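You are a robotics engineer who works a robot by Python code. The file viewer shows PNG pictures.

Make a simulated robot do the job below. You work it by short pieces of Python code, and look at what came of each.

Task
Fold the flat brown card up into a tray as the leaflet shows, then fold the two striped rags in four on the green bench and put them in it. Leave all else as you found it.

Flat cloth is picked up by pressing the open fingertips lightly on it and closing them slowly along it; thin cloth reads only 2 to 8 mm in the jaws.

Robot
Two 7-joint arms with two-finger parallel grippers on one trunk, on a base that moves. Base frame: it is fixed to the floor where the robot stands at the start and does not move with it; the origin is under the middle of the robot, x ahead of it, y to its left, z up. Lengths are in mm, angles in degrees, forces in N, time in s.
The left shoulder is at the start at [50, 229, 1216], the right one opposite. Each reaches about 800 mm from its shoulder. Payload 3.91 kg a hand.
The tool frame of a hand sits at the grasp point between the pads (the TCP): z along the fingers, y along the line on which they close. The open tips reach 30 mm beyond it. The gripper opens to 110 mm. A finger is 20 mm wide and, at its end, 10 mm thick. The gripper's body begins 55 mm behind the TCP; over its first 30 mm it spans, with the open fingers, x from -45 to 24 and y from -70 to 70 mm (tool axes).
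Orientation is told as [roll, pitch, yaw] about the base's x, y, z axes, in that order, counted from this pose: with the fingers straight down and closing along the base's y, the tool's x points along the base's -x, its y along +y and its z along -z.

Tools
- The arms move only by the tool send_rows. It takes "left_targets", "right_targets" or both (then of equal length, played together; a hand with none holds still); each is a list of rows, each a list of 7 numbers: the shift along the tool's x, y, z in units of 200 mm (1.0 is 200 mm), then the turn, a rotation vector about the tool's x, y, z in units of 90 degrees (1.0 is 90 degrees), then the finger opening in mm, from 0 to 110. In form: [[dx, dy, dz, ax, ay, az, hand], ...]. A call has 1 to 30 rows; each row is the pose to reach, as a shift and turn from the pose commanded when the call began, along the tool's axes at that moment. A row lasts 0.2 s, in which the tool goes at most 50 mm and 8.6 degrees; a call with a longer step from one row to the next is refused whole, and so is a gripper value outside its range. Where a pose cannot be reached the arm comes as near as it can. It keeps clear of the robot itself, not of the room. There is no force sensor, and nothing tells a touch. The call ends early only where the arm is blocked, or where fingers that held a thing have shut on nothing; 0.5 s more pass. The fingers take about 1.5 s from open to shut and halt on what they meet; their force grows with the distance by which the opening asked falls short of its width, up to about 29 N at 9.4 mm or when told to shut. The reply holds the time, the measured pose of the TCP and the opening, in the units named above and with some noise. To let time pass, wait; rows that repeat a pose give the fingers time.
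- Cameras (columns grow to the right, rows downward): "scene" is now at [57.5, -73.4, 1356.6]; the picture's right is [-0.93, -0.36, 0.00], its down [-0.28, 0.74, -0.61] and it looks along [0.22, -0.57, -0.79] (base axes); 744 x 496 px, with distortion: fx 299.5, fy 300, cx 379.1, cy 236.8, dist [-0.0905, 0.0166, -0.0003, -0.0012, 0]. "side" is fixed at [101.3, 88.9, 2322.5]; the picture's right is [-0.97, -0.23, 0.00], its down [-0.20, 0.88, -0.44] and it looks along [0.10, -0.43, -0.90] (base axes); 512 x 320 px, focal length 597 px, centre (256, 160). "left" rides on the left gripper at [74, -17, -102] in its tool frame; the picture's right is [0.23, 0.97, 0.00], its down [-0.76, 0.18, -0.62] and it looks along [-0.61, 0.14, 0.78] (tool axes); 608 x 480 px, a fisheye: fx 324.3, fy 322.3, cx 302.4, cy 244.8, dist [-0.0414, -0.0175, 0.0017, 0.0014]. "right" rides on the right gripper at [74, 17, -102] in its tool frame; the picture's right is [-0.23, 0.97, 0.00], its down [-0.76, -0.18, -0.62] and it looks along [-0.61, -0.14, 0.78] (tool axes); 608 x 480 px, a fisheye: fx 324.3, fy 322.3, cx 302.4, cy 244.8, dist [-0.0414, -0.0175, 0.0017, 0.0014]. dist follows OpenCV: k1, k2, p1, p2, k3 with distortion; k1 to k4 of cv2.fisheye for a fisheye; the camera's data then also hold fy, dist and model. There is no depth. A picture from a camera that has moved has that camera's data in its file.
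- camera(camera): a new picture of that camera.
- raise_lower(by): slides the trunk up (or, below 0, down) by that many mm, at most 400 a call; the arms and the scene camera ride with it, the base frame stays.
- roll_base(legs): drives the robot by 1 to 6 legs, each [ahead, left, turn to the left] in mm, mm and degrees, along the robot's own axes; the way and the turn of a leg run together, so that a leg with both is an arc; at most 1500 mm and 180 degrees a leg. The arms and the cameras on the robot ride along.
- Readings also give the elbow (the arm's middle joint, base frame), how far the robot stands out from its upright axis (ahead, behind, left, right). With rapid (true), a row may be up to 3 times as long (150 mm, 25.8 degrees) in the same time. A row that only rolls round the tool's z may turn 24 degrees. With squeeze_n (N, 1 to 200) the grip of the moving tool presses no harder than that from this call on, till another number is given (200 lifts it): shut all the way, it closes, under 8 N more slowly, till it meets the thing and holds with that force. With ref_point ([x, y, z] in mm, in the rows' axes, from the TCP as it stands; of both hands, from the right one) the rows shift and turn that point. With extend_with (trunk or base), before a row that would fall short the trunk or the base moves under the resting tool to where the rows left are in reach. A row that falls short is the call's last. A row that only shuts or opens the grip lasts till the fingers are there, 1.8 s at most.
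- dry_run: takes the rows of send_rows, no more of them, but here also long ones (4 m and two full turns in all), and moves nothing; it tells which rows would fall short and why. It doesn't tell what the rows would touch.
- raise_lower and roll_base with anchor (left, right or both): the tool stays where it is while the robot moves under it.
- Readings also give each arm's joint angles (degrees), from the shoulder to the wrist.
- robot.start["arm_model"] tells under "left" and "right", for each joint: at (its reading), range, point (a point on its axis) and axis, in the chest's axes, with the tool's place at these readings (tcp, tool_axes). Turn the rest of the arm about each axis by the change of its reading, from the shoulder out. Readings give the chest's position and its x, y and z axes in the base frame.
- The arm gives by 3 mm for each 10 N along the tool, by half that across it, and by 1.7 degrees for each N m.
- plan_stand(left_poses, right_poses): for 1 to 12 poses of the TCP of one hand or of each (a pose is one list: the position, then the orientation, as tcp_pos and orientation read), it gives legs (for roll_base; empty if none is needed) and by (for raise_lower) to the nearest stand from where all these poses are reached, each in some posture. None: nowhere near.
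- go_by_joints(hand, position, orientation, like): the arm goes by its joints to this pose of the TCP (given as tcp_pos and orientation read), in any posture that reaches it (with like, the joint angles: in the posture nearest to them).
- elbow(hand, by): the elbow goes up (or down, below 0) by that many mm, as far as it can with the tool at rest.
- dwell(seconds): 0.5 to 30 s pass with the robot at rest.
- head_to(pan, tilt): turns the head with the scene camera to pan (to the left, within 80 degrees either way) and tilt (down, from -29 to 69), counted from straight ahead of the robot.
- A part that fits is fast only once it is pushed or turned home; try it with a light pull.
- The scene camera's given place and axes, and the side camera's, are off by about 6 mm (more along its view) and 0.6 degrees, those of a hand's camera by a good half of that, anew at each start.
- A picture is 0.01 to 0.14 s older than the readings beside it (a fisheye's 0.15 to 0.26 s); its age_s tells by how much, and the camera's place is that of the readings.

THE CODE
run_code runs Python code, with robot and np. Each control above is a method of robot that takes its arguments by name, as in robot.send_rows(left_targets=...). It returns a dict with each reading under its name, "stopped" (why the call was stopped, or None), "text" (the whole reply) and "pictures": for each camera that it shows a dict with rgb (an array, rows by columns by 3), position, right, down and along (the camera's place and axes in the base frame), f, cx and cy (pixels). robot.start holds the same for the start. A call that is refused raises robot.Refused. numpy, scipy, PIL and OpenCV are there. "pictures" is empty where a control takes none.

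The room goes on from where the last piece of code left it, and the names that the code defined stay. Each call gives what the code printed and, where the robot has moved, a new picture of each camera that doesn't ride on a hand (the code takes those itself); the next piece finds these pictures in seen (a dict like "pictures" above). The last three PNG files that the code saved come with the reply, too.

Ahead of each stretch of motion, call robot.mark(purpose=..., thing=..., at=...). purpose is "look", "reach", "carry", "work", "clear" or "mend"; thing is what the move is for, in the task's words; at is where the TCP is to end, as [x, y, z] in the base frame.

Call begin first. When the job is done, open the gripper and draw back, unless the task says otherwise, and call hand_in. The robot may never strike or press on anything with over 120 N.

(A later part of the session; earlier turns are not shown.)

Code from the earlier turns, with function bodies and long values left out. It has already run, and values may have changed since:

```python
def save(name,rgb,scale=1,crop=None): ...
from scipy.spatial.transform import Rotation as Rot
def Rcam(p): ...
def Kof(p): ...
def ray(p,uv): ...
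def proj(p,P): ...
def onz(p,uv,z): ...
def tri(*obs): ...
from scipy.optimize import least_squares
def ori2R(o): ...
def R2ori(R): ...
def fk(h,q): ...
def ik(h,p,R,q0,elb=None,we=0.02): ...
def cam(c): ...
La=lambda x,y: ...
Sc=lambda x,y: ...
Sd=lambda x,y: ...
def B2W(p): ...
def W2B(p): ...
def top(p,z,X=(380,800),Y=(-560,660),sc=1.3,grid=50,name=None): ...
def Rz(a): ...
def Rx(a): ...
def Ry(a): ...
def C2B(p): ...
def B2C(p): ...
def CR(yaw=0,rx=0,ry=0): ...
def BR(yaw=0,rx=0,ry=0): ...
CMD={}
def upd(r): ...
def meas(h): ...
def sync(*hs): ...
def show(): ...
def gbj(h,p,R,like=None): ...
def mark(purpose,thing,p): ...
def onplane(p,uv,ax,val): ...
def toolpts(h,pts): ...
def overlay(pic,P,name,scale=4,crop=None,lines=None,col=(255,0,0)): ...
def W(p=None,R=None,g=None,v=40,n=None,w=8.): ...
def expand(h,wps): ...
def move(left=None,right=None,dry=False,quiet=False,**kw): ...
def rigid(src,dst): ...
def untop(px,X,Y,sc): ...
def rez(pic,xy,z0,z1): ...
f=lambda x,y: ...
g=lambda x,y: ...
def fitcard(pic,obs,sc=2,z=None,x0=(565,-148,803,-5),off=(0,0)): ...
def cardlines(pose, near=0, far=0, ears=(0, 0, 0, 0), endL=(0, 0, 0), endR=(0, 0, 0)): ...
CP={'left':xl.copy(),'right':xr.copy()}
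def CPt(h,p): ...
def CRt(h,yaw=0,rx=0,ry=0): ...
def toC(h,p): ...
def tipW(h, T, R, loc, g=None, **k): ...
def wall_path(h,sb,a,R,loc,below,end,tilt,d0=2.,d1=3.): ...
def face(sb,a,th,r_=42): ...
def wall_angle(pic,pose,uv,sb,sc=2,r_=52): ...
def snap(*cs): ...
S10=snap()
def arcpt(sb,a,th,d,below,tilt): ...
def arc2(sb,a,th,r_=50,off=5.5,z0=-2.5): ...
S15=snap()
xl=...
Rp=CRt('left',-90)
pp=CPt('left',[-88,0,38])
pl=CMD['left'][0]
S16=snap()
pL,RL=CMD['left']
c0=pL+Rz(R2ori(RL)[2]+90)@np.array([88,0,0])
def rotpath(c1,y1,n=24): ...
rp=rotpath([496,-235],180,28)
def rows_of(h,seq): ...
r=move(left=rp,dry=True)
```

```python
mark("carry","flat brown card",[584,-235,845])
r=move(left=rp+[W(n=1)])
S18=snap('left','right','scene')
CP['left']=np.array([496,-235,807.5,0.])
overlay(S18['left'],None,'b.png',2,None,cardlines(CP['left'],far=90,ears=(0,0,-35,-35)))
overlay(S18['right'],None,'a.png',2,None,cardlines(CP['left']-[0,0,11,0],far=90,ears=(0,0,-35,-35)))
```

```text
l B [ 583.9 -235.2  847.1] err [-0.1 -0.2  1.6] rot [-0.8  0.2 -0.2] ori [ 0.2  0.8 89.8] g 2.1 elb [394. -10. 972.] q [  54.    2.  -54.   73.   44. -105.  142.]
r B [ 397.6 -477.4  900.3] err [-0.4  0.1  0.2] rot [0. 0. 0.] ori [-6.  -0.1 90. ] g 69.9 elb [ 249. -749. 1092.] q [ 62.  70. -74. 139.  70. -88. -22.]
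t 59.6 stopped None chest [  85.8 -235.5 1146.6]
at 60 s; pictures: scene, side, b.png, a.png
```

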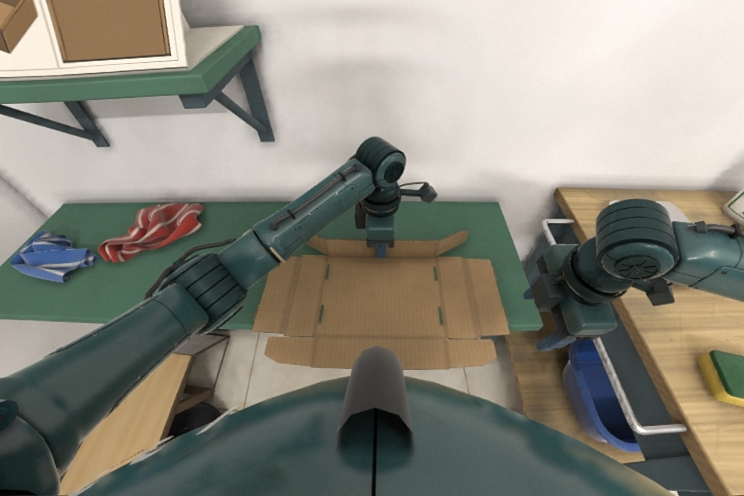

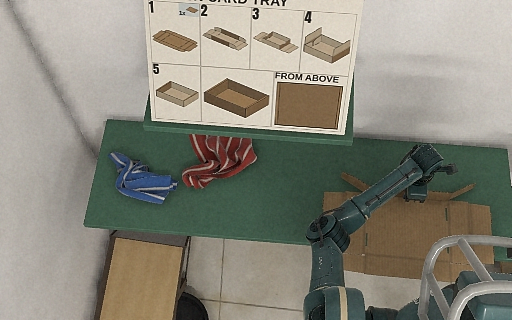

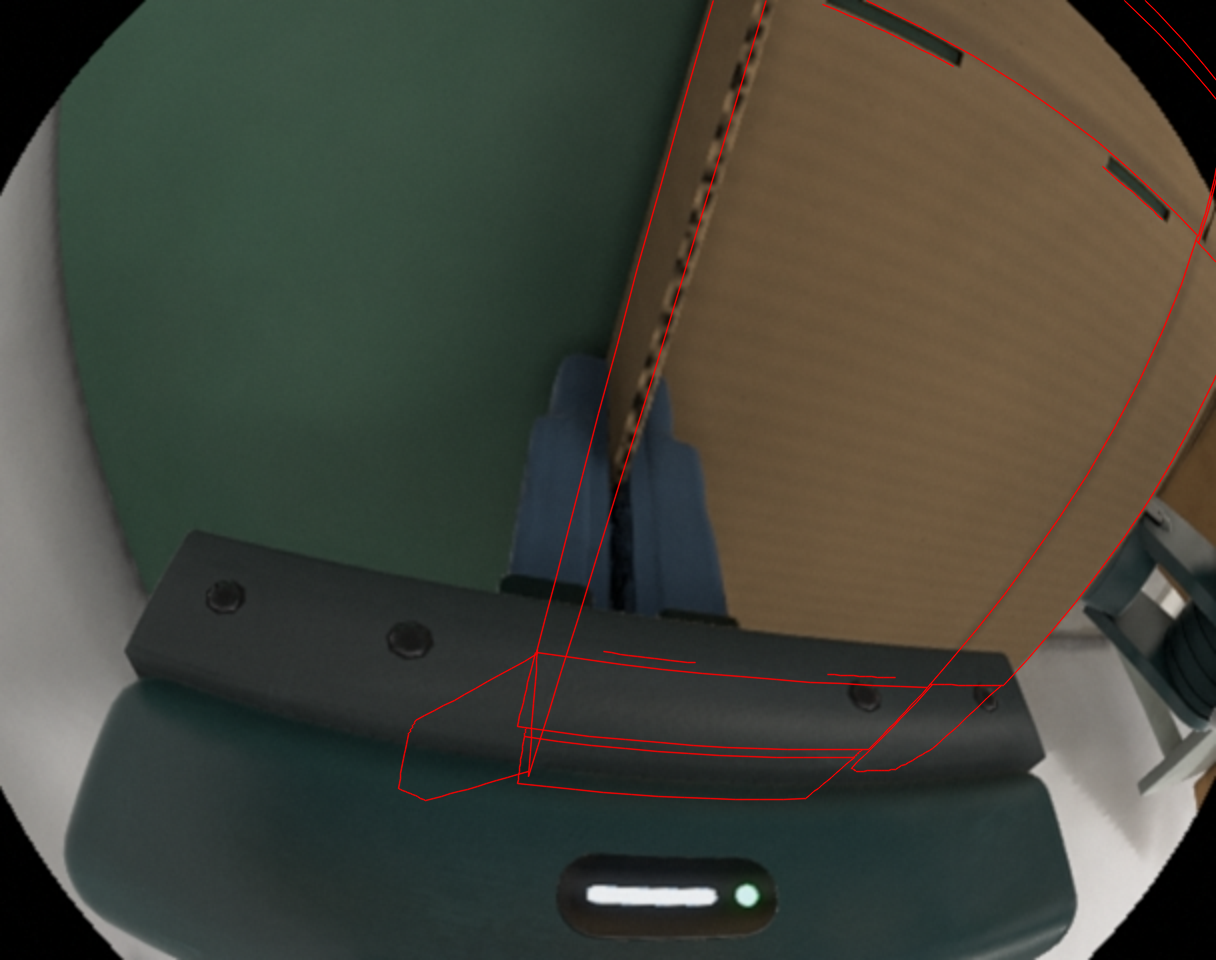

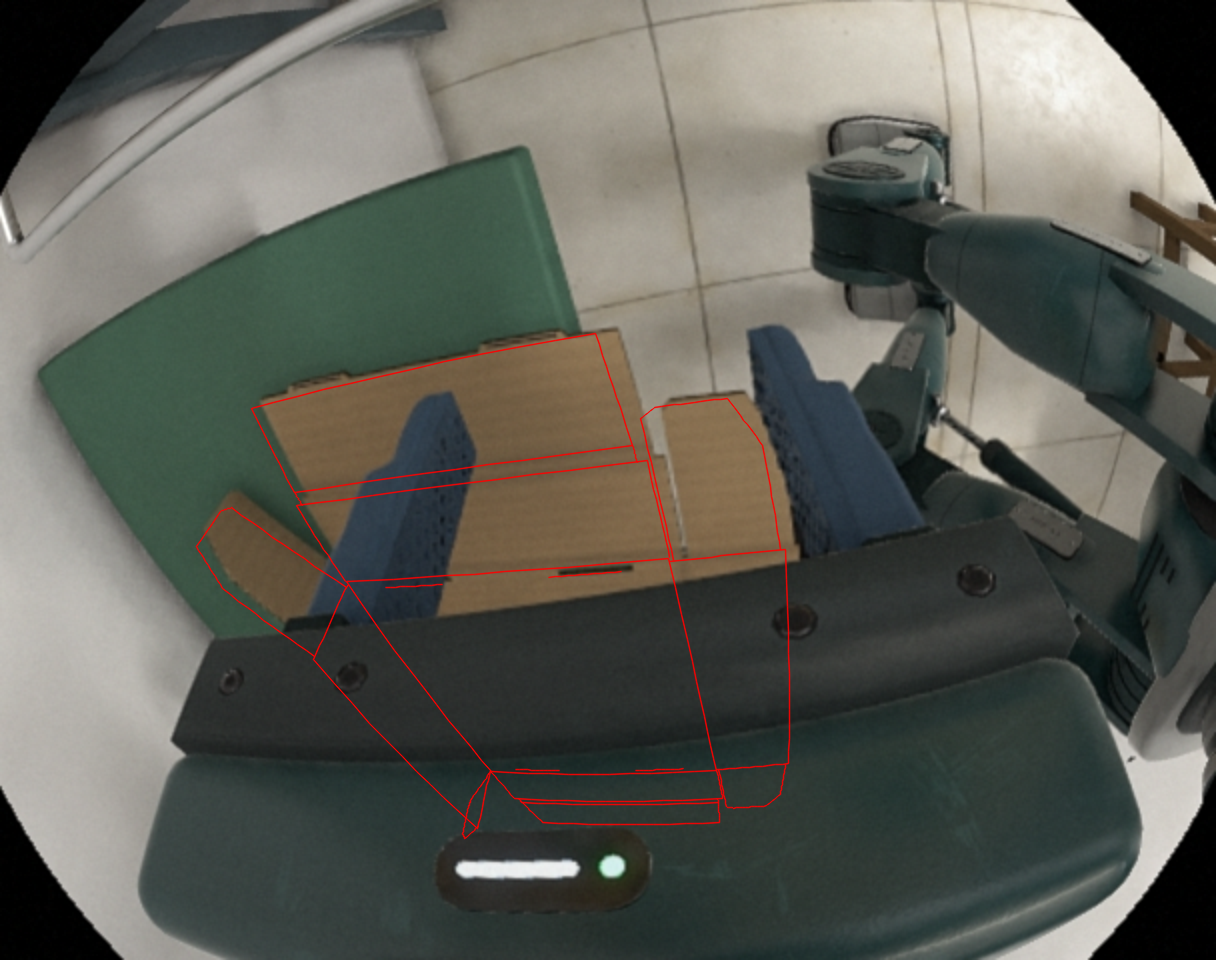

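```python
xr=fitcard(S18['right'],[((-80,-224.5),(618,329)),((80,-224.5),(262,399)),((-88,-110),(684,557)),((-63.5,-106),(633,568)),((-28.5,-106),(559,572)),((-121.5,-191),(742,392)),((-138.5,-110),(799,546))],2,x0=(496,-235,797,0))
CP['right']=xr.copy(); CP['right'][2]=799.5
CP['left']=np.array([496,-235,808.5,-0.2])
Rn=CRt('right',90,ry=-12); locN=[0,35,30]
mark("reach","flat brown card",CPt('left',[8,55,30]))
r=move(left=[W(g=40,n=1),W(CPt('left',[88,0,94]),v=30),W(CPt('left',[30,40,88]),CRt('left',35),80,n=7),W(CPt('left',[8,55,48]),CRt('left',0),n=5),W(CPt('left',[8,55,32]),v=10),W(CPt('left',[8,55,17.5]),v=6)],
       right=[W(n=8),tipW('right',[-150,-120,52],Rn,locN,n=5),tipW('right',[-148,-80,15],Rn,locN,v=30),tipW('right',[-144,-76,-8],Rn,locN,v=10),W(n=1)])
S19=snap()
overlay(S19['right'],None,'a.png',2.5,None,cardlines(xr,far=84,ears=(0,0,-35,-35)))
overlay(S19['left'],None,'b.png',2,None,cardlines(CP['left'],far=84,ears=(0,0,-35,-35)))
```

```text
fit [ 491.8 -236.1  794.8   -0.8] res [[-1.2, -0.7], [-0.0, 0.1], [0.5, -0.3], [0.0, -0.5], [0.5, 0.2], [1.5, 1.2], [-1.1, -0.1]]
l B [ 504.4 -179.7  837.7] err [ 0.2  0.3 11.7] rot [-0.3 -0.2  0.1] ori [-0.3 -0.2 -0.1] g 79.6 elb [ 399.  102. 1020.] q [ 63.  24. -80. 100.  66. -93.  72.]
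r B [ 375.4 -309.9  828. ] err [ 0.6  0.6 -0.1] rot [-0.1  0.  -0.1] ori [-12.    0.1  89.1] g 69.9 elb [ 361. -608.  988.] q [ 55.  31. -88. 131.  44. -99.   7.]
t 65.4 stopped None chest [  84.4 -235.2 1146.9]
at 65 s; pictures: scene, side, a.png, b.png
```

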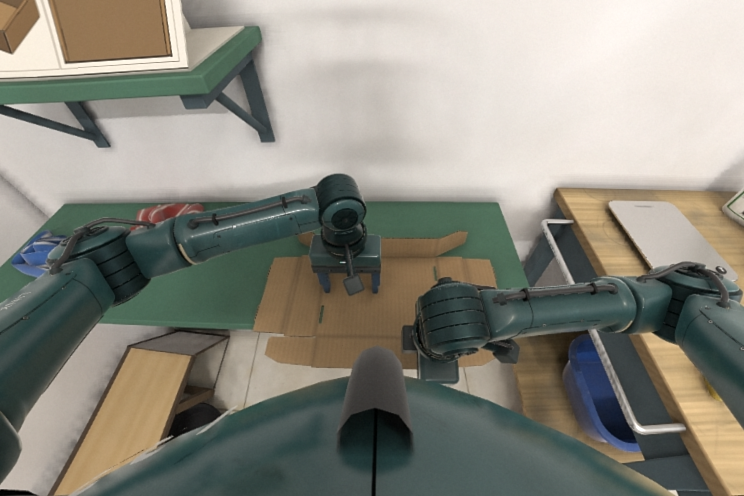

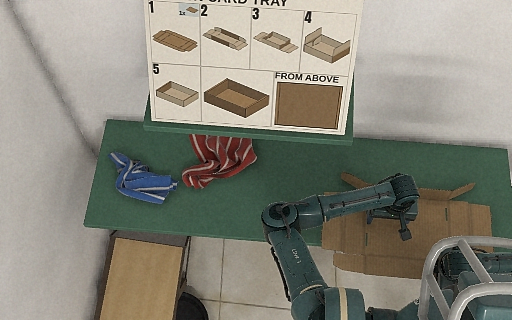

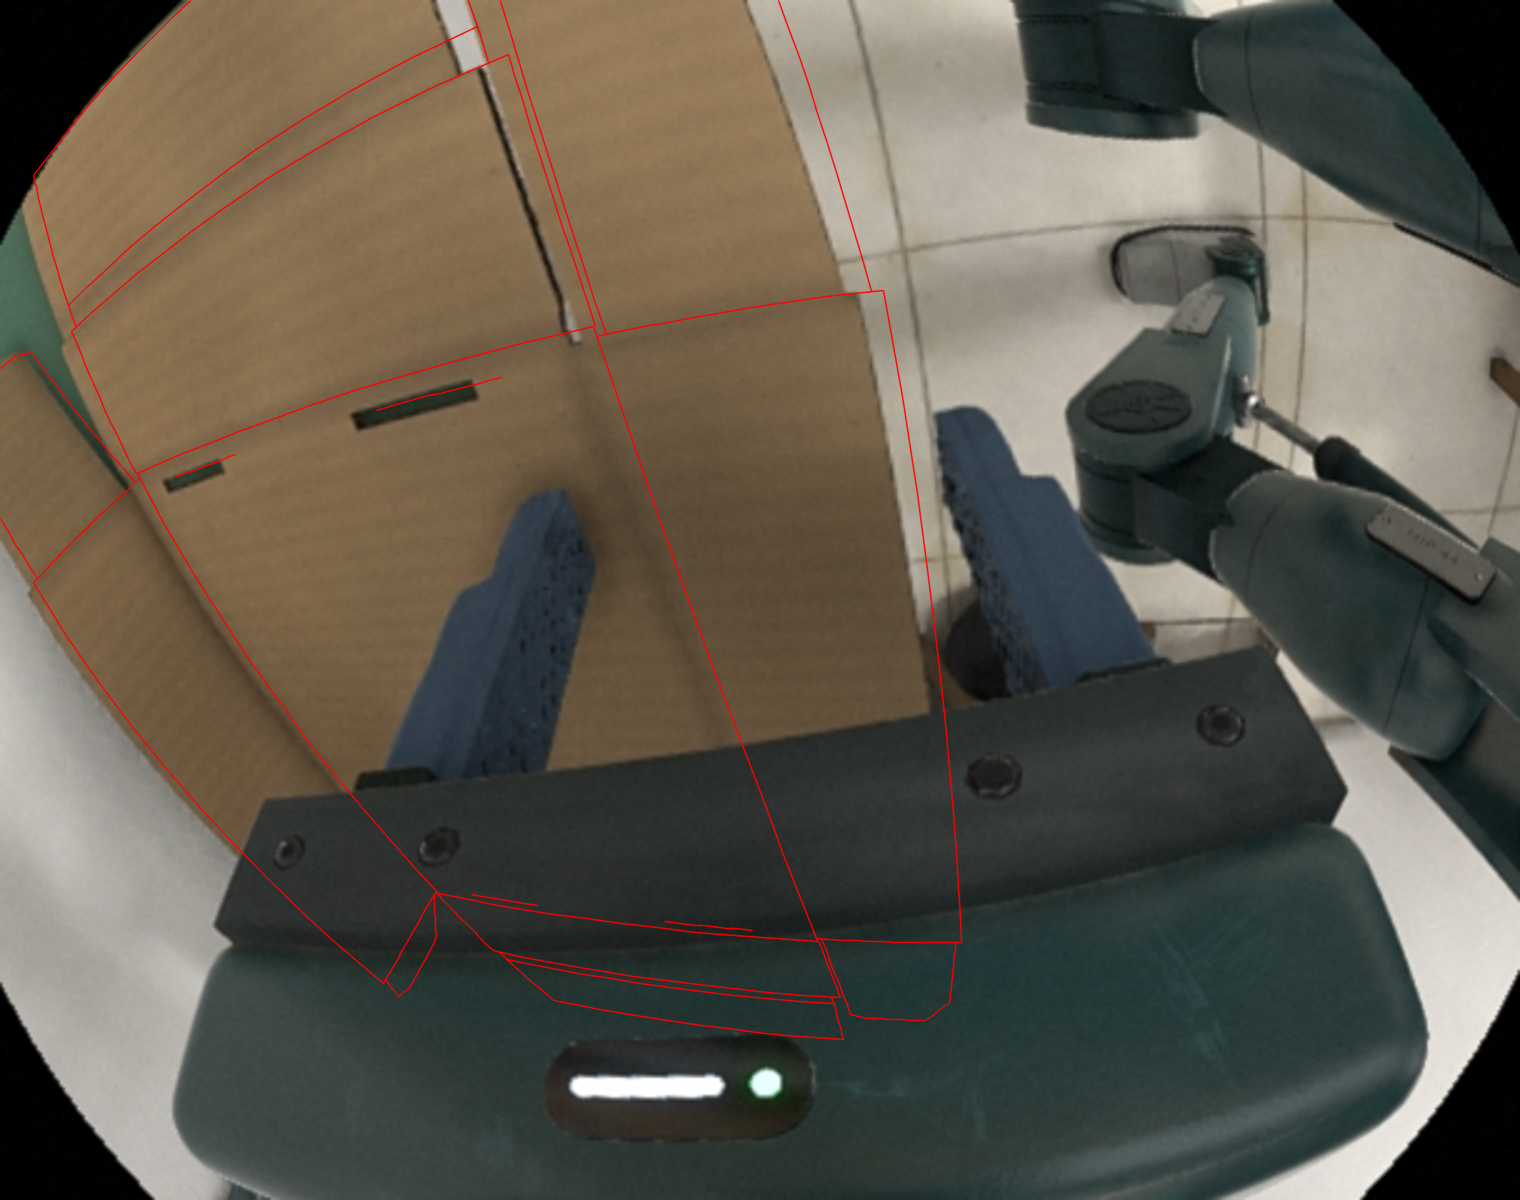

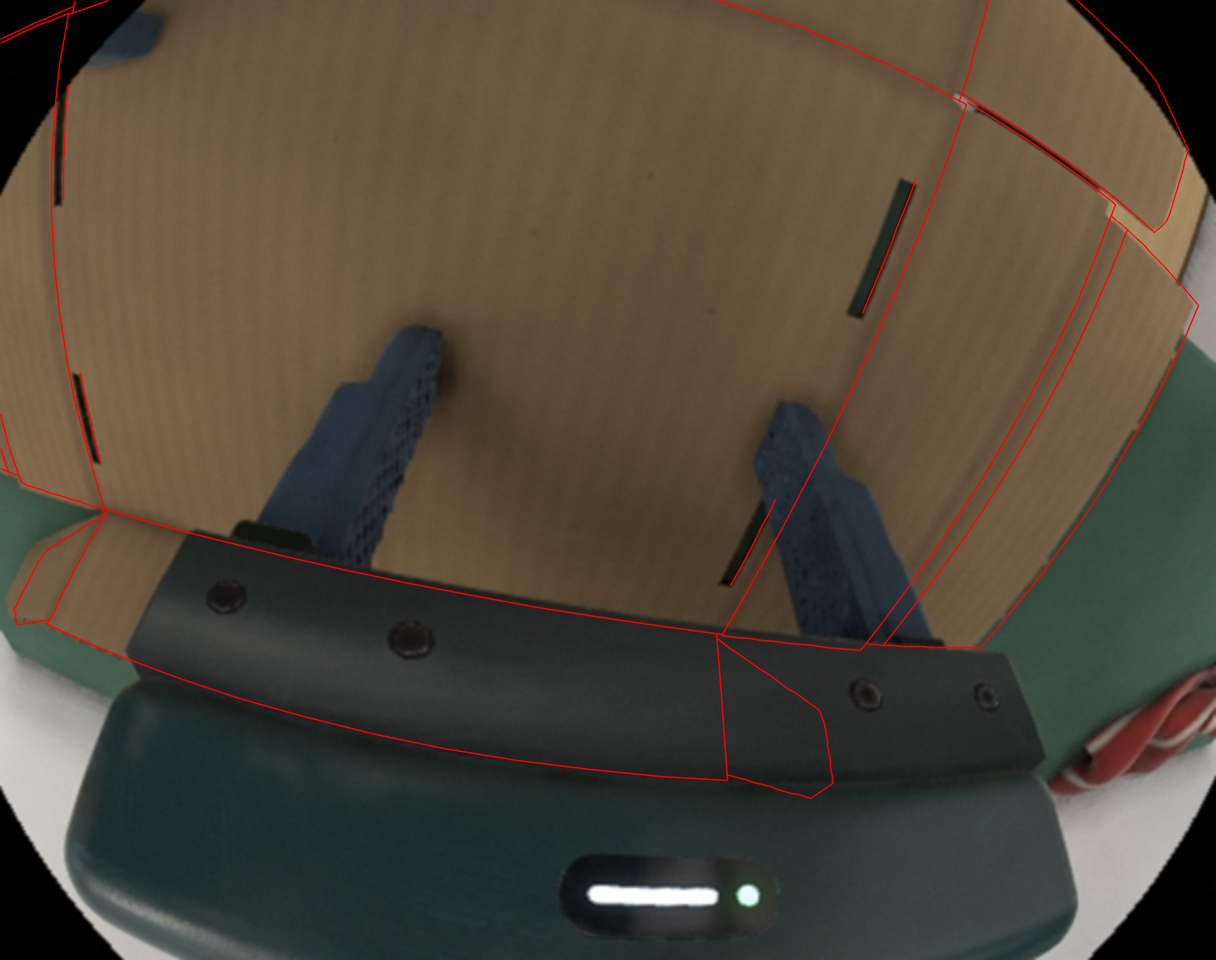

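```python
xr=fitcard(S19['right'],[((-63.5,-106),(475,389)),((-28.5,-106),(354,421)),((28.5,-106),(223,466)),((63.5,-106),(165,486)),((-88,-110),(576,342)),((-138.5,-110),(858,294)),((-87,-167),(482,68)),((87,-167),(62,345))],2.5,x0=(496,-235,797,0))
CP['right']=xr.copy(); CP['right'][2]=797.5
Rn=CRt('right',90,ry=-12); Rn2=CRt('right',90,ry=-6)
mark("work","flat brown card: second long wall",CPt('right',[-20,-76,60]))
wps=[tipW('right',arcpt(-1,-76,th,d,6.5,12),Rn,locN,v=(4 if th==0 else 14)) for th,d in((0,1.5),(4,2),(11,2.3),(20,2.6),(31,3),(43,3.3),(56,3.6),(69,4))]
wps+=[tipW('right',face(-1,-76,th,r_)+[2,0,0],RR,locN,v=16) for th,r_,RR in((86,43,Rn),(102,44,Rn),(117,44,Rn2),(129,44,Rn2),(137,44,Rn2))]+[W(n=2)]
r=move(right=wps)
S20=snap()
overlay(S20['right'],None,'a.png',2,None,cardlines(xr,near=136,far=84,ears=(0,0,-35,-35)))
overlay(S20['left'],None,'b.png',2,None,cardlines(CP['left'],near=136,far=84,ears=(0,0,-35,-35)))
```

```text
fit [ 495.1 -235.6  797.7   -0.4] res [[1.1, -0.3], [1.3, 0.1], [-0.3, -0.2], [0.2, 0.3], [0.6, 1.0], [-0.7, 0.6], [-1.9, -1.4], [-0.1, -0.9]]
l B [ 505.7 -180.5  837.6] err [ 1.5 -0.4 11.6] rot [-0.4 -0.5  0.7] ori [-0.4 -0.5  0.5] g 79.6 elb [ 399.  101. 1019.] q [ 63.  24. -79.  99.  66. -92.  73.]
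r B [ 470.7 -310.8  862.4] err [-2.3  0.6  1.3] rot [-0.1  0.7  0.5] ori [-5.3  0.1 90.1] g 71.2 elb [ 386. -602. 1024.] q [ 63.  30. -79. 114.  62. -96. -10.]
t 69.3 stopped None chest [  84.1 -235.5 1146.8]
at 69 s; pictures: scene, side, a.png, b.png
```

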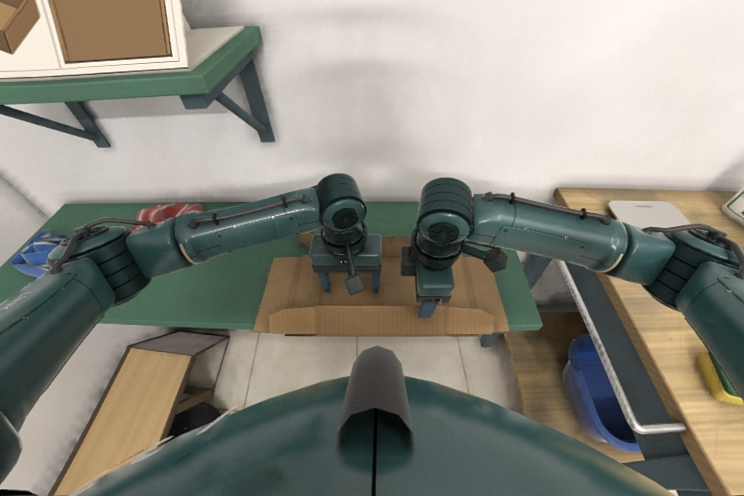

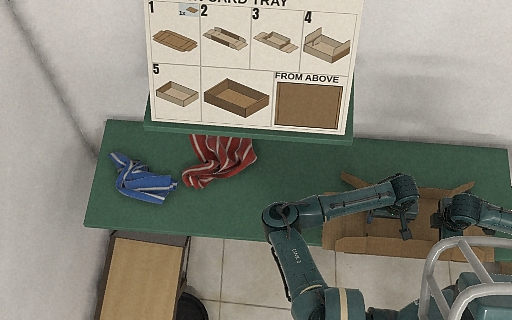

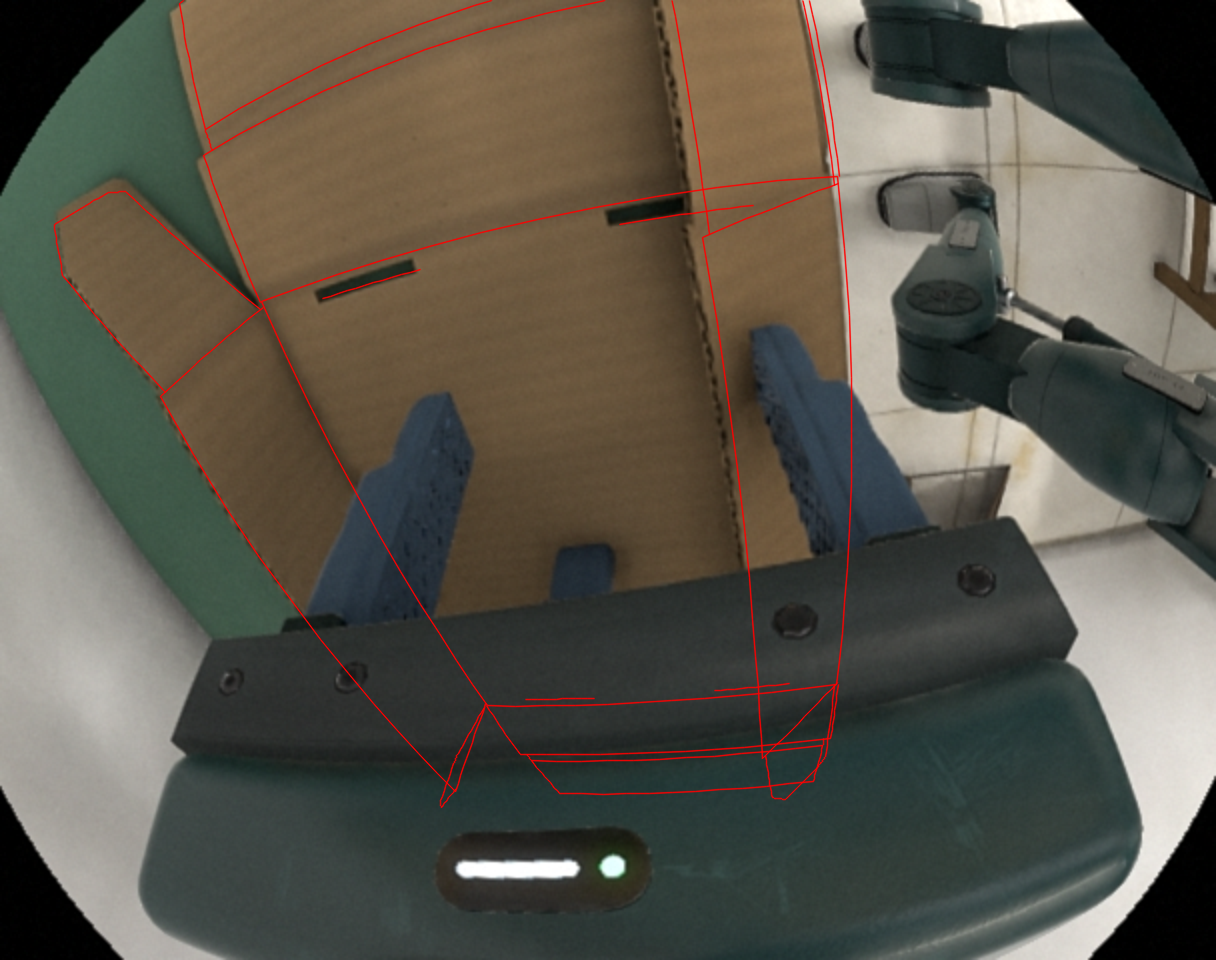

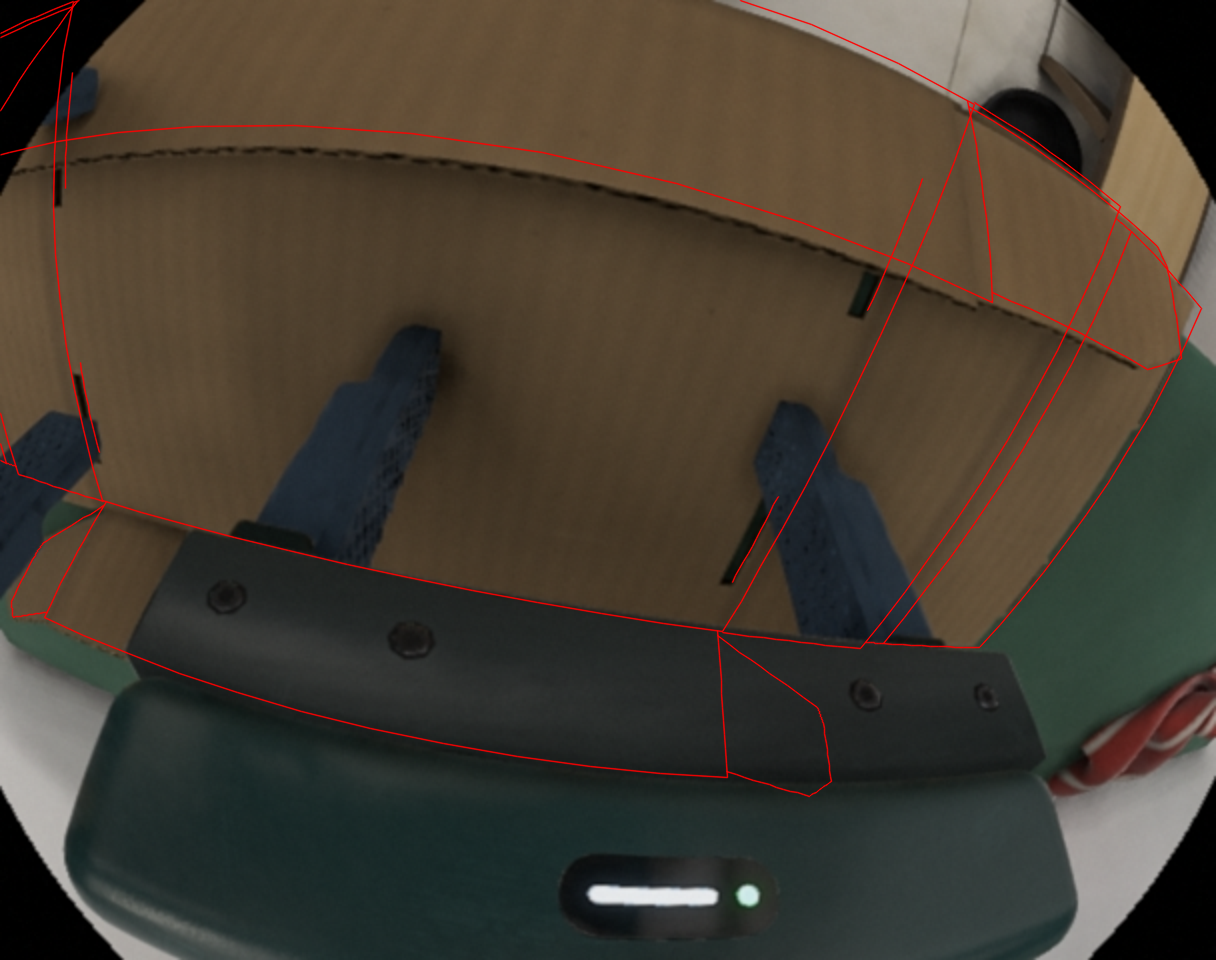

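```python
def earpt(sb,sa,th,eps,u,s_):
    t=np.radians(th);e=np.radians(eps);U=np.array([sb*np.cos(t),0,np.sin(t)]);n=np.array([-sb*np.sin(t),0,np.cos(t)])
    return np.array([sb*86.5,sa*110,-1.])+u*U+s_*(np.array([0,sa*np.cos(e),0])+n*np.sin(e))
def fitear(pic,pose,sb,sa,obs,sc=2,x0=(80,0)):
    f=lambda x:np.concatenate([proj(pic,B2W(earpt(sb,sa,x[0],x[1],*o[0])@Rz(pose[3]).T+pose[:3]))-(np.array(o[1])/sc-.5+.5/sc) for o in obs])
    r=least_squares(f,np.array(x0,float)); print('wall,ear',r.x,'res',r.fun); return r.x
fitear(S10['right'],np.array([574.8,-145.3,797,-2.2]),-1,-1,[((50,0),(703,262)),((46,58),(820,112)),((35,81),(950,12)),((8,81),(1060,40))],x0=(150,-50))
xr=fitcard(S20['right'],[((-28.5,-106),(607,218)),((28.5,-106),(415,265)),((63.5,-106),(317,297)),((87,-167),(197,160)),((80,-224.5),(169,13))],2,x0=CP['right'])
fitear(S20['right'],xr,1,-1,[((50,0),(160,396)),((46,58),(63,273)),((35,81),(55,217)),((8,81),(118,178))],x0=(84,-35))
print(wall_angle(S20['right'],xr,(706,335),-1))
```

```text
wall,ear [153.6 -50.9] res [-3.8  3.3  1.1 -1.3  0.9  3.3 -3.9 -1.2]
fit [ 495.1 -237.3  796.3    1. ] res [[0.3, -0.9], [-1.1, 0.6], [0.1, 0.7], [0.3, 0.2], [0.7, -0.4]]
wall,ear [ 80.1 -30.7] res [-0.3 -1.6  1.6 -1.9  2.6 -0.7 -1.2  2.5]
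(137.2, -83)
at 69 s; pictures: none, as the robot has not moved
```

```python
CP['right']=xr.copy(); CP['right'][2]=797.
Rn2=CRt('right',90,ry=-7)
r=move(right=[tipW('right',face(-1,-74,th,44)+[1,0,0],Rn2,locN,v=8) for th in(148,157)]+[W(n=1)])
S21=snap('right')
mark("clear","flat brown card: second long wall",CPt('right',[-70,-90,95]))
r=move(right=[tipW('right',face(-1,-74,th,45),Rn2,locN,v=18) for th in(142,124,104,86)]+[tipW('right',[-106,-76,54],Rn2,locN,v=18),tipW('right',[-106,-95,68],Rn2,locN,v=20),W(n=2)])
S22=snap()
overlay(S21['right'],None,'a.png',1.5,None,cardlines(xr,near=150,far=80,ears=(0,0,-31,-31)))
overlay(S22['right'],None,'b.png',2,None,cardlines(xr,near=78,far=80,ears=(-25,-25,-31,-31)))
overlay(S22['left'],None,'c.png',2,None,cardlines(CP['left'],near=78,far=80,ears=(-25,-25,-31,-31)))
```

```text
l B [ 505.8 -180.5  837.6] err [ 1.6 -0.5 11.6] rot [-0.4 -0.7  0.8] ori [-0.4 -0.7  0.6] g 79.6 elb [ 399.  101. 1019.] q [ 63.  24. -79.  99.  66. -92.  73.]
r B [ 476.9 -310.5  855.9] err [-5.1  1.1  7.3] rot [-0.1  2.1  0.2] ori [-4.9  0.1 91.2] g 72.3 elb [ 386. -600. 1023.] q [ 63.  29. -79. 112.  62. -94. -13.]
t 70.8 stopped None chest [  83.2 -235.5 1146.9]
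l B [ 505.9 -180.5  837.6] err [ 1.7 -0.5 11.6] rot [-0.4 -0.4  0.7] ori [-0.4 -0.4  0.5] g 79.8 elb [ 399.  101. 1019.] q [ 63.  24. -79. 100.  66. -93.  73.]
r B [ 422.1 -333.5  899.6] err [0.2 0.2 0.6] rot [-0. -0. -0.] ori [-7.  0. 91.] g 69.9 elb [ 374. -629. 1035.] q [  64.   35.  -76.  128.   65. -101.   -4.]
t 72.9 stopped None chest [  84.8 -235.5 1146.8]
at 73 s; pictures: scene, side, a.png, b.png, c.png
```

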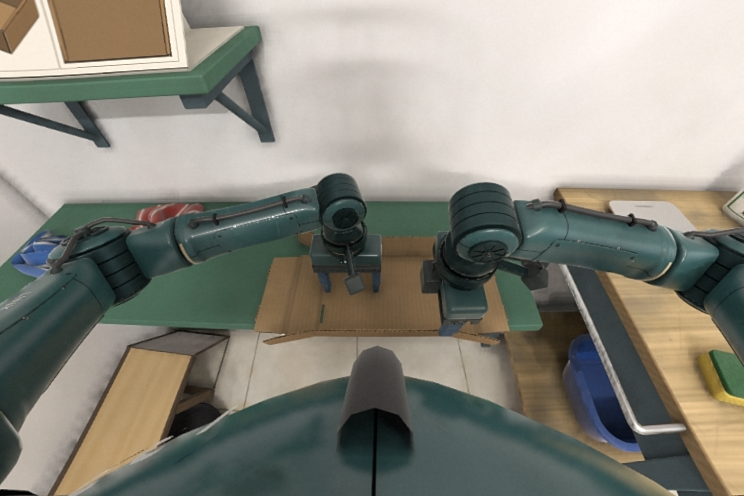

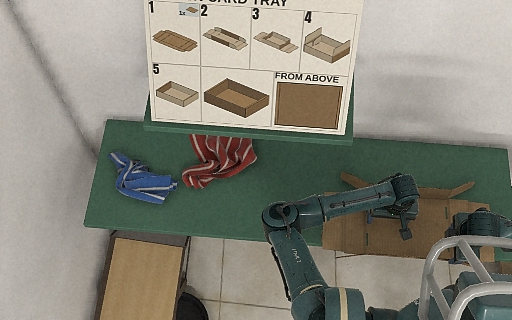

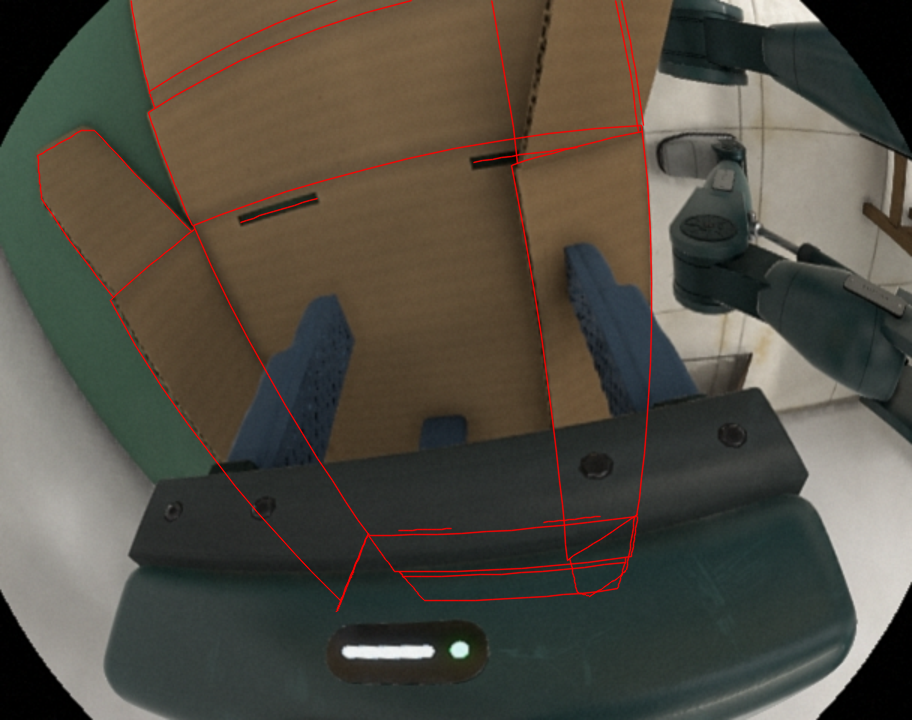

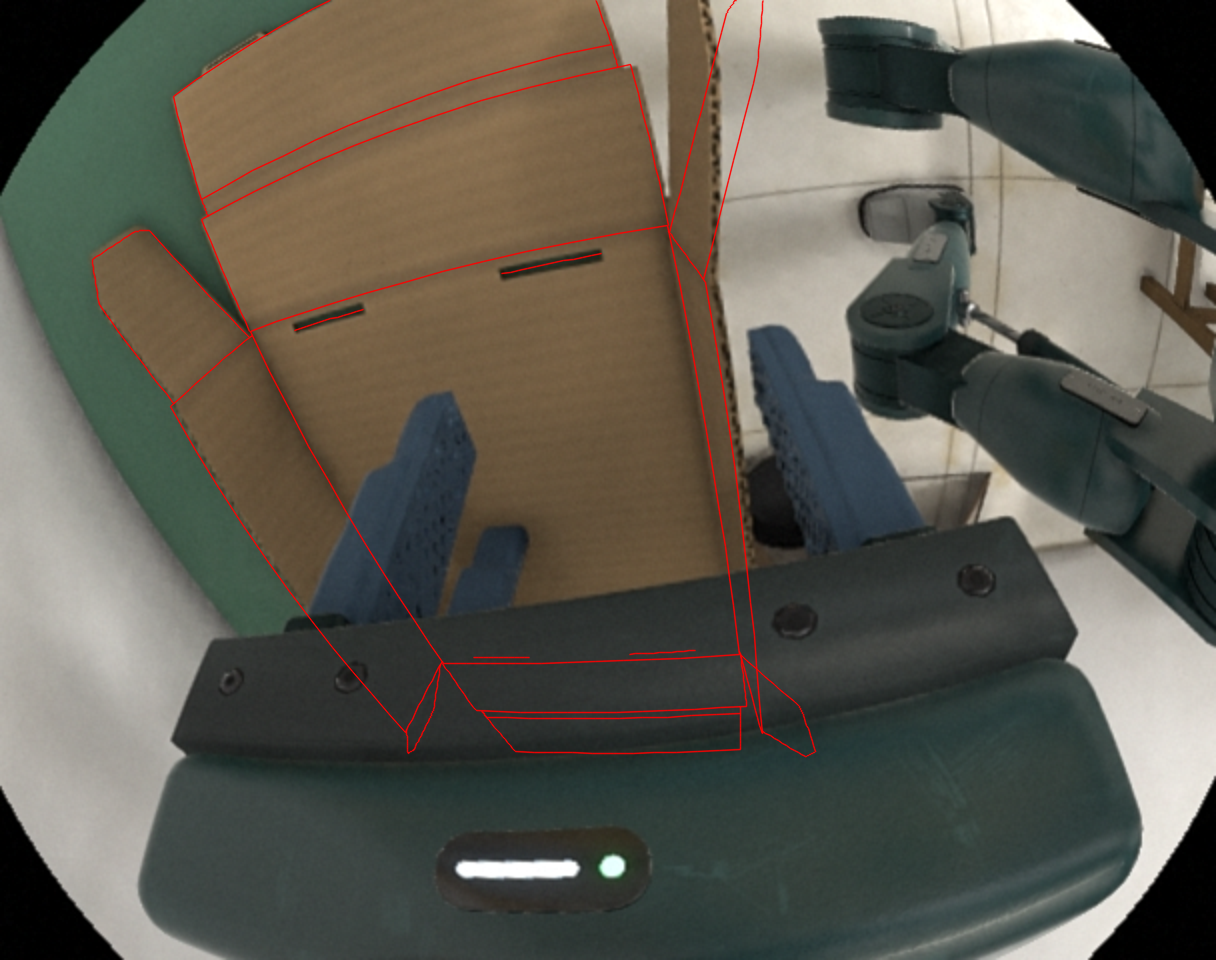

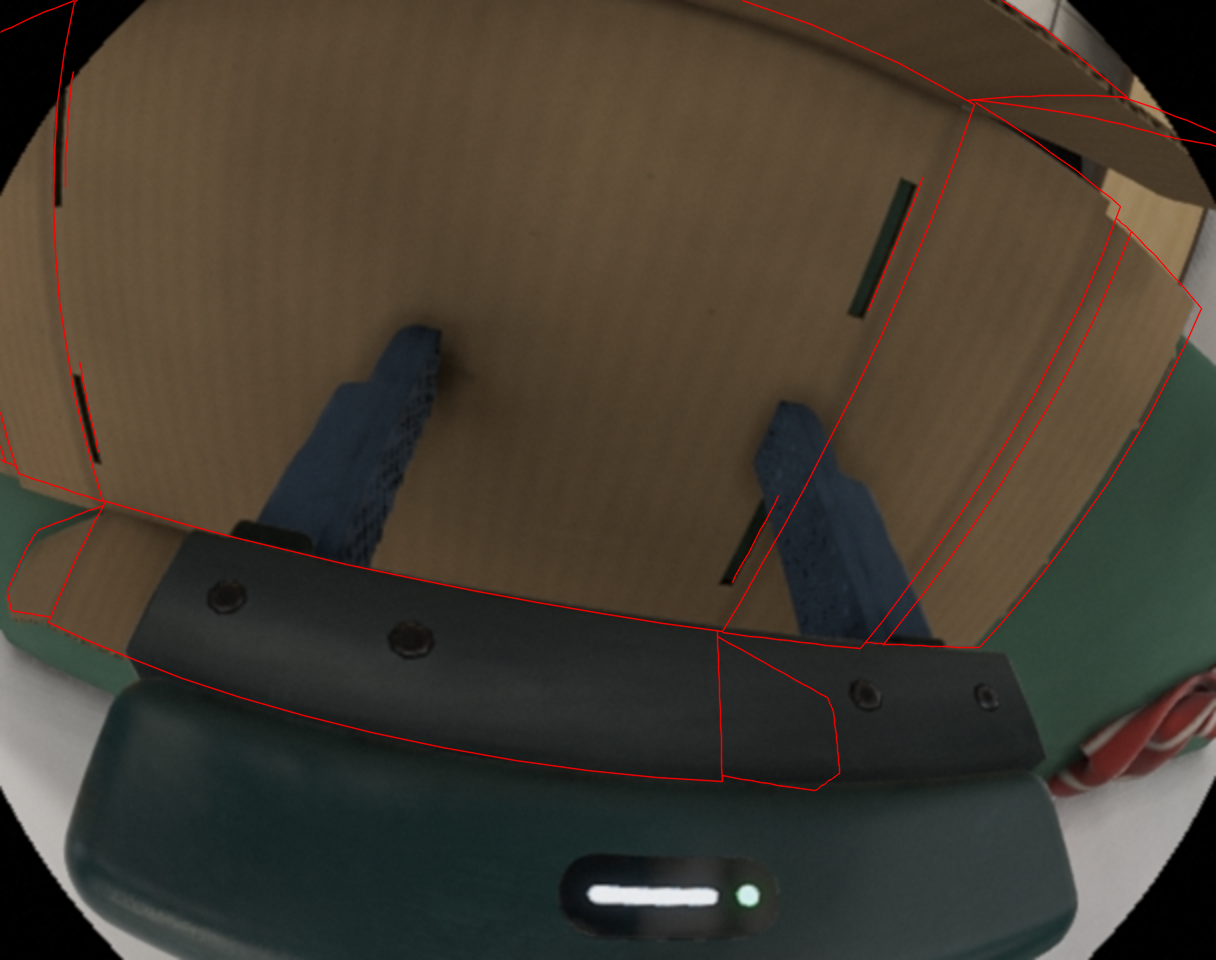

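```python
def earpost(sb,sa,eps,z=22,s_=52,rho=17,hb=94.):
    e=np.radians(eps); d=np.array([-sb*np.sin(e),sa*np.cos(e)]); m=np.array([-sb*np.cos(e),-sa*np.sin(e)])
    q=np.array([sb*hb,sa*110.])+s_*d-rho*m; return np.array([q[0],q[1],z])
TIP=[0,0,30]
Rv=CRt('right',90)
mark("work","flat brown card: near right ear",CPt('right',earpost(-1,-1,150,52)))
wps=[tipW('right',earpost(-1,-1,-24,66,rho=20),Rv,TIP,0,v=30),tipW('right',earpost(-1,-1,-24,24,rho=20),Rv,TIP,v=22)]
wps+=[tipW('right',earpost(-1,-1,e),Rv,TIP,v=25) for e in(0,22,44,66,88,108,126,140,150)]+[W(n=1)]
r=move(right=wps)
S23=snap()
mark("reach","flat brown card: far right ear",CPt('right',earpost(1,-1,-45,52)))
wps=[tipW('right',earpost(-1,-1,e,z),Rv,TIP,v=25) for e,z in((130,22),(108,24),(86,30),(66,44))]+[tipW('right',[-35,-165,70],Rv,TIP,v=30),tipW('right',[70,-165,72],Rv,TIP,v=42),tipW('right',earpost(1,-1,-42,64,rho=20),Rv,TIP,v=35),tipW('right',earpost(1,-1,-42,24,rho=20),Rv,TIP,v=22),W(n=1)]
r=move(right=wps)
S24=snap()
overlay(S23['right'],None,'a.png',2,None,cardlines(xr,near=76,far=80,ears=(-13,150,-31,-31)))
overlay(S24['right'],None,'b.png',2,None,cardlines(xr,near=76,far=80,ears=(-13,78,-31,-31)))
```

```text
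l B [ 505.9 -180.6  837.6] err [ 1.7 -0.6 11.6] rot [-0.4 -0.4  0.7] ori [-0.4 -0.4  0.5] g 79.8 elb [ 401.  102. 1023.] q [ 64.  24. -80. 100.  67. -92.  73.]
r B [ 443.8 -312.   849.5] err [ 0.7 -0.2  0.5] rot [ 0.  -0.1 -0. ] ori [-0.1  0.  91. ] g 0.0 elb [ 380. -604. 1014.] q [ 61.  30. -79. 115.  66. -96. -10.]
t 76.3 stopped None chest [  85.  -235.6 1145.9]
l B [ 505.9 -180.7  837.6] err [ 1.7 -0.7 11.6] rot [-0.4 -0.4  0.7] ori [-0.4 -0.4  0.5] g 79.8 elb [ 401.  102. 1023.] q [ 64.  24. -80. 100.  66. -92.  73.]
r B [ 641.8 -369.7  851.5] err [0.6 0.2 0.5] rot [0.1 0.  0.1] ori [ 0.  -0.1 91.1] g 0.0 elb [ 414. -564. 1049.] q [ 70.  22. -74.  69.  70. -90. -47.]
t 79.6 stopped None chest [  84.8 -235.4 1146.4]
at 80 s; pictures: scene, side, a.png, b.png
```

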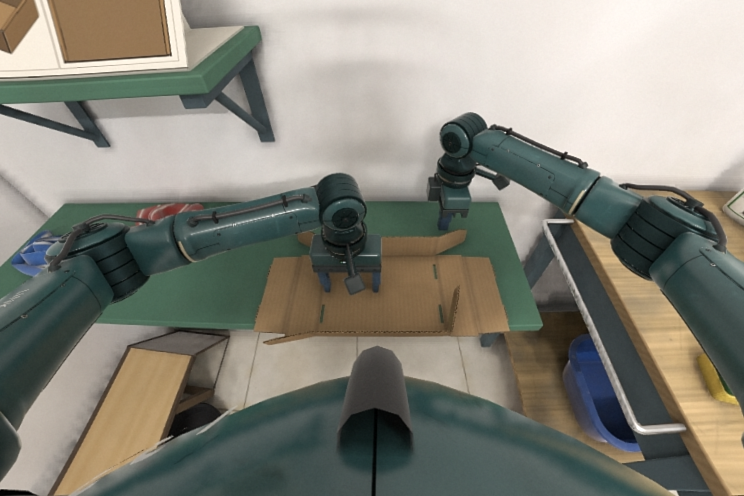

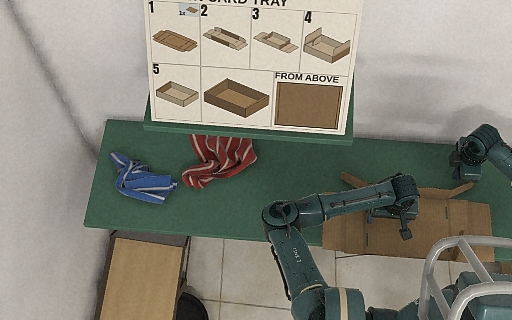

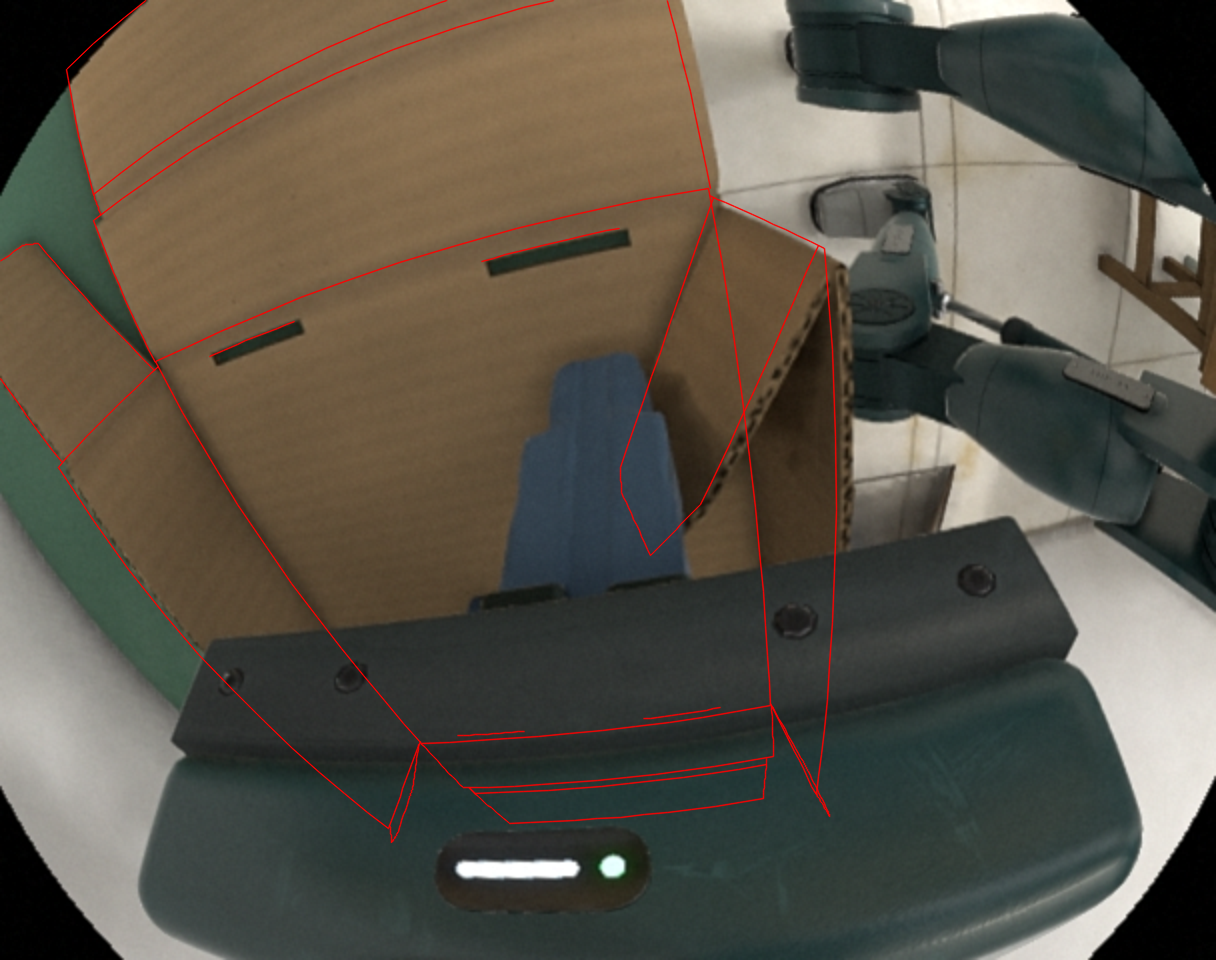

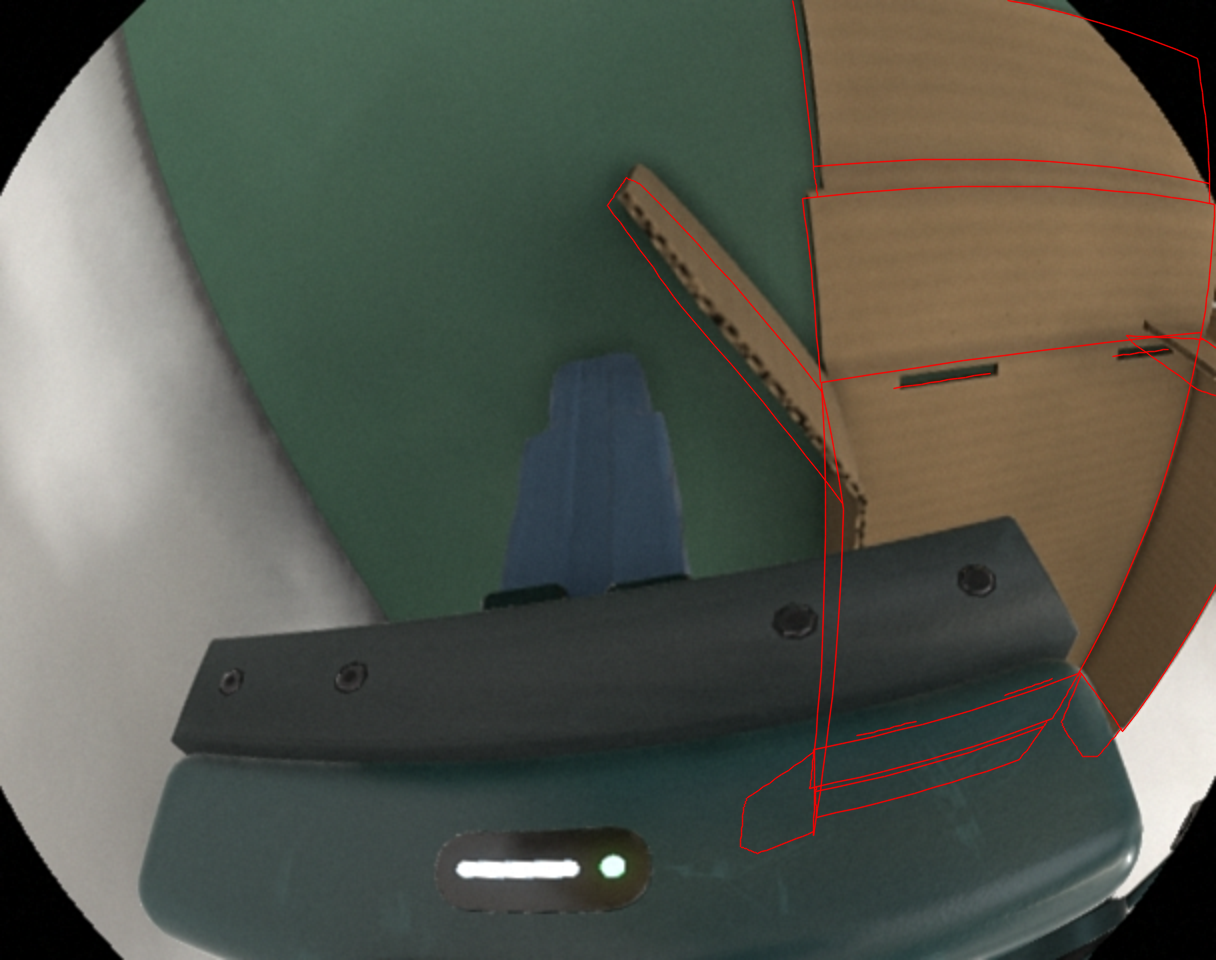

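```python
mark("work","flat brown card: far right ear",CPt('right',earpost(1,-1,153,52)))
wps=[tipW('right',earpost(1,-1,e,hb=91),Rv,TIP,v=25) for e in(-22,0,22,44,66,88,108,126,141,153)]+[W(n=1)]
r=move(right=wps,quiet=True)
mark("reach","flat brown card: right end wall",CPt('right',[-110,-185,15]))
G=42; HK=[-10,G/2+10,30]   # inner finger: front corner of its back
wps=[tipW('right',earpost(1,-1,e,z,hb=91),Rv,TIP,v=25) for e,z in((132,22),(110,24),(88,30),(66,44))]
wps+=[tipW('right',[25,-170,72],CRt('right',78),TIP,v=30),tipW('right',[-70,-182,66],CRt('right',30,ry=-14),TIP,G,v=30),tipW('right',[-104,-156,25],CRt('right',0,ry=-27),HK,v=25),tipW('right',[-97,-154,-20],CRt('right',0,ry=-30),HK,v=18),W(n=1)]
r=move(right=wps,dry=True)
if 'every row' in r['text']:
    r=move(right=wps)
S25=snap()
overlay(S25['right'],None,'a.png',2,None,cardlines(xr,near=76,far=80,ears=(-13,72,-31,72)))
overlay(S25['left'],None,'b.png',2,None,cardlines(CP['left'],near=76,far=80,ears=(-13,72,-31,72)))
```

```text
23 rows; right hand would fall short: row 17, 18, 19, 20, 21 (row 17: joint 4 at its end (1 is at the shoulder); short by 11.0 mm and 5.0 degrees; another posture of the arm reaches the last pose; with extend_with the robot looks for a place from which the rows are in reach)
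at 83 s; pictures: scene, side, a.png, b.png
```

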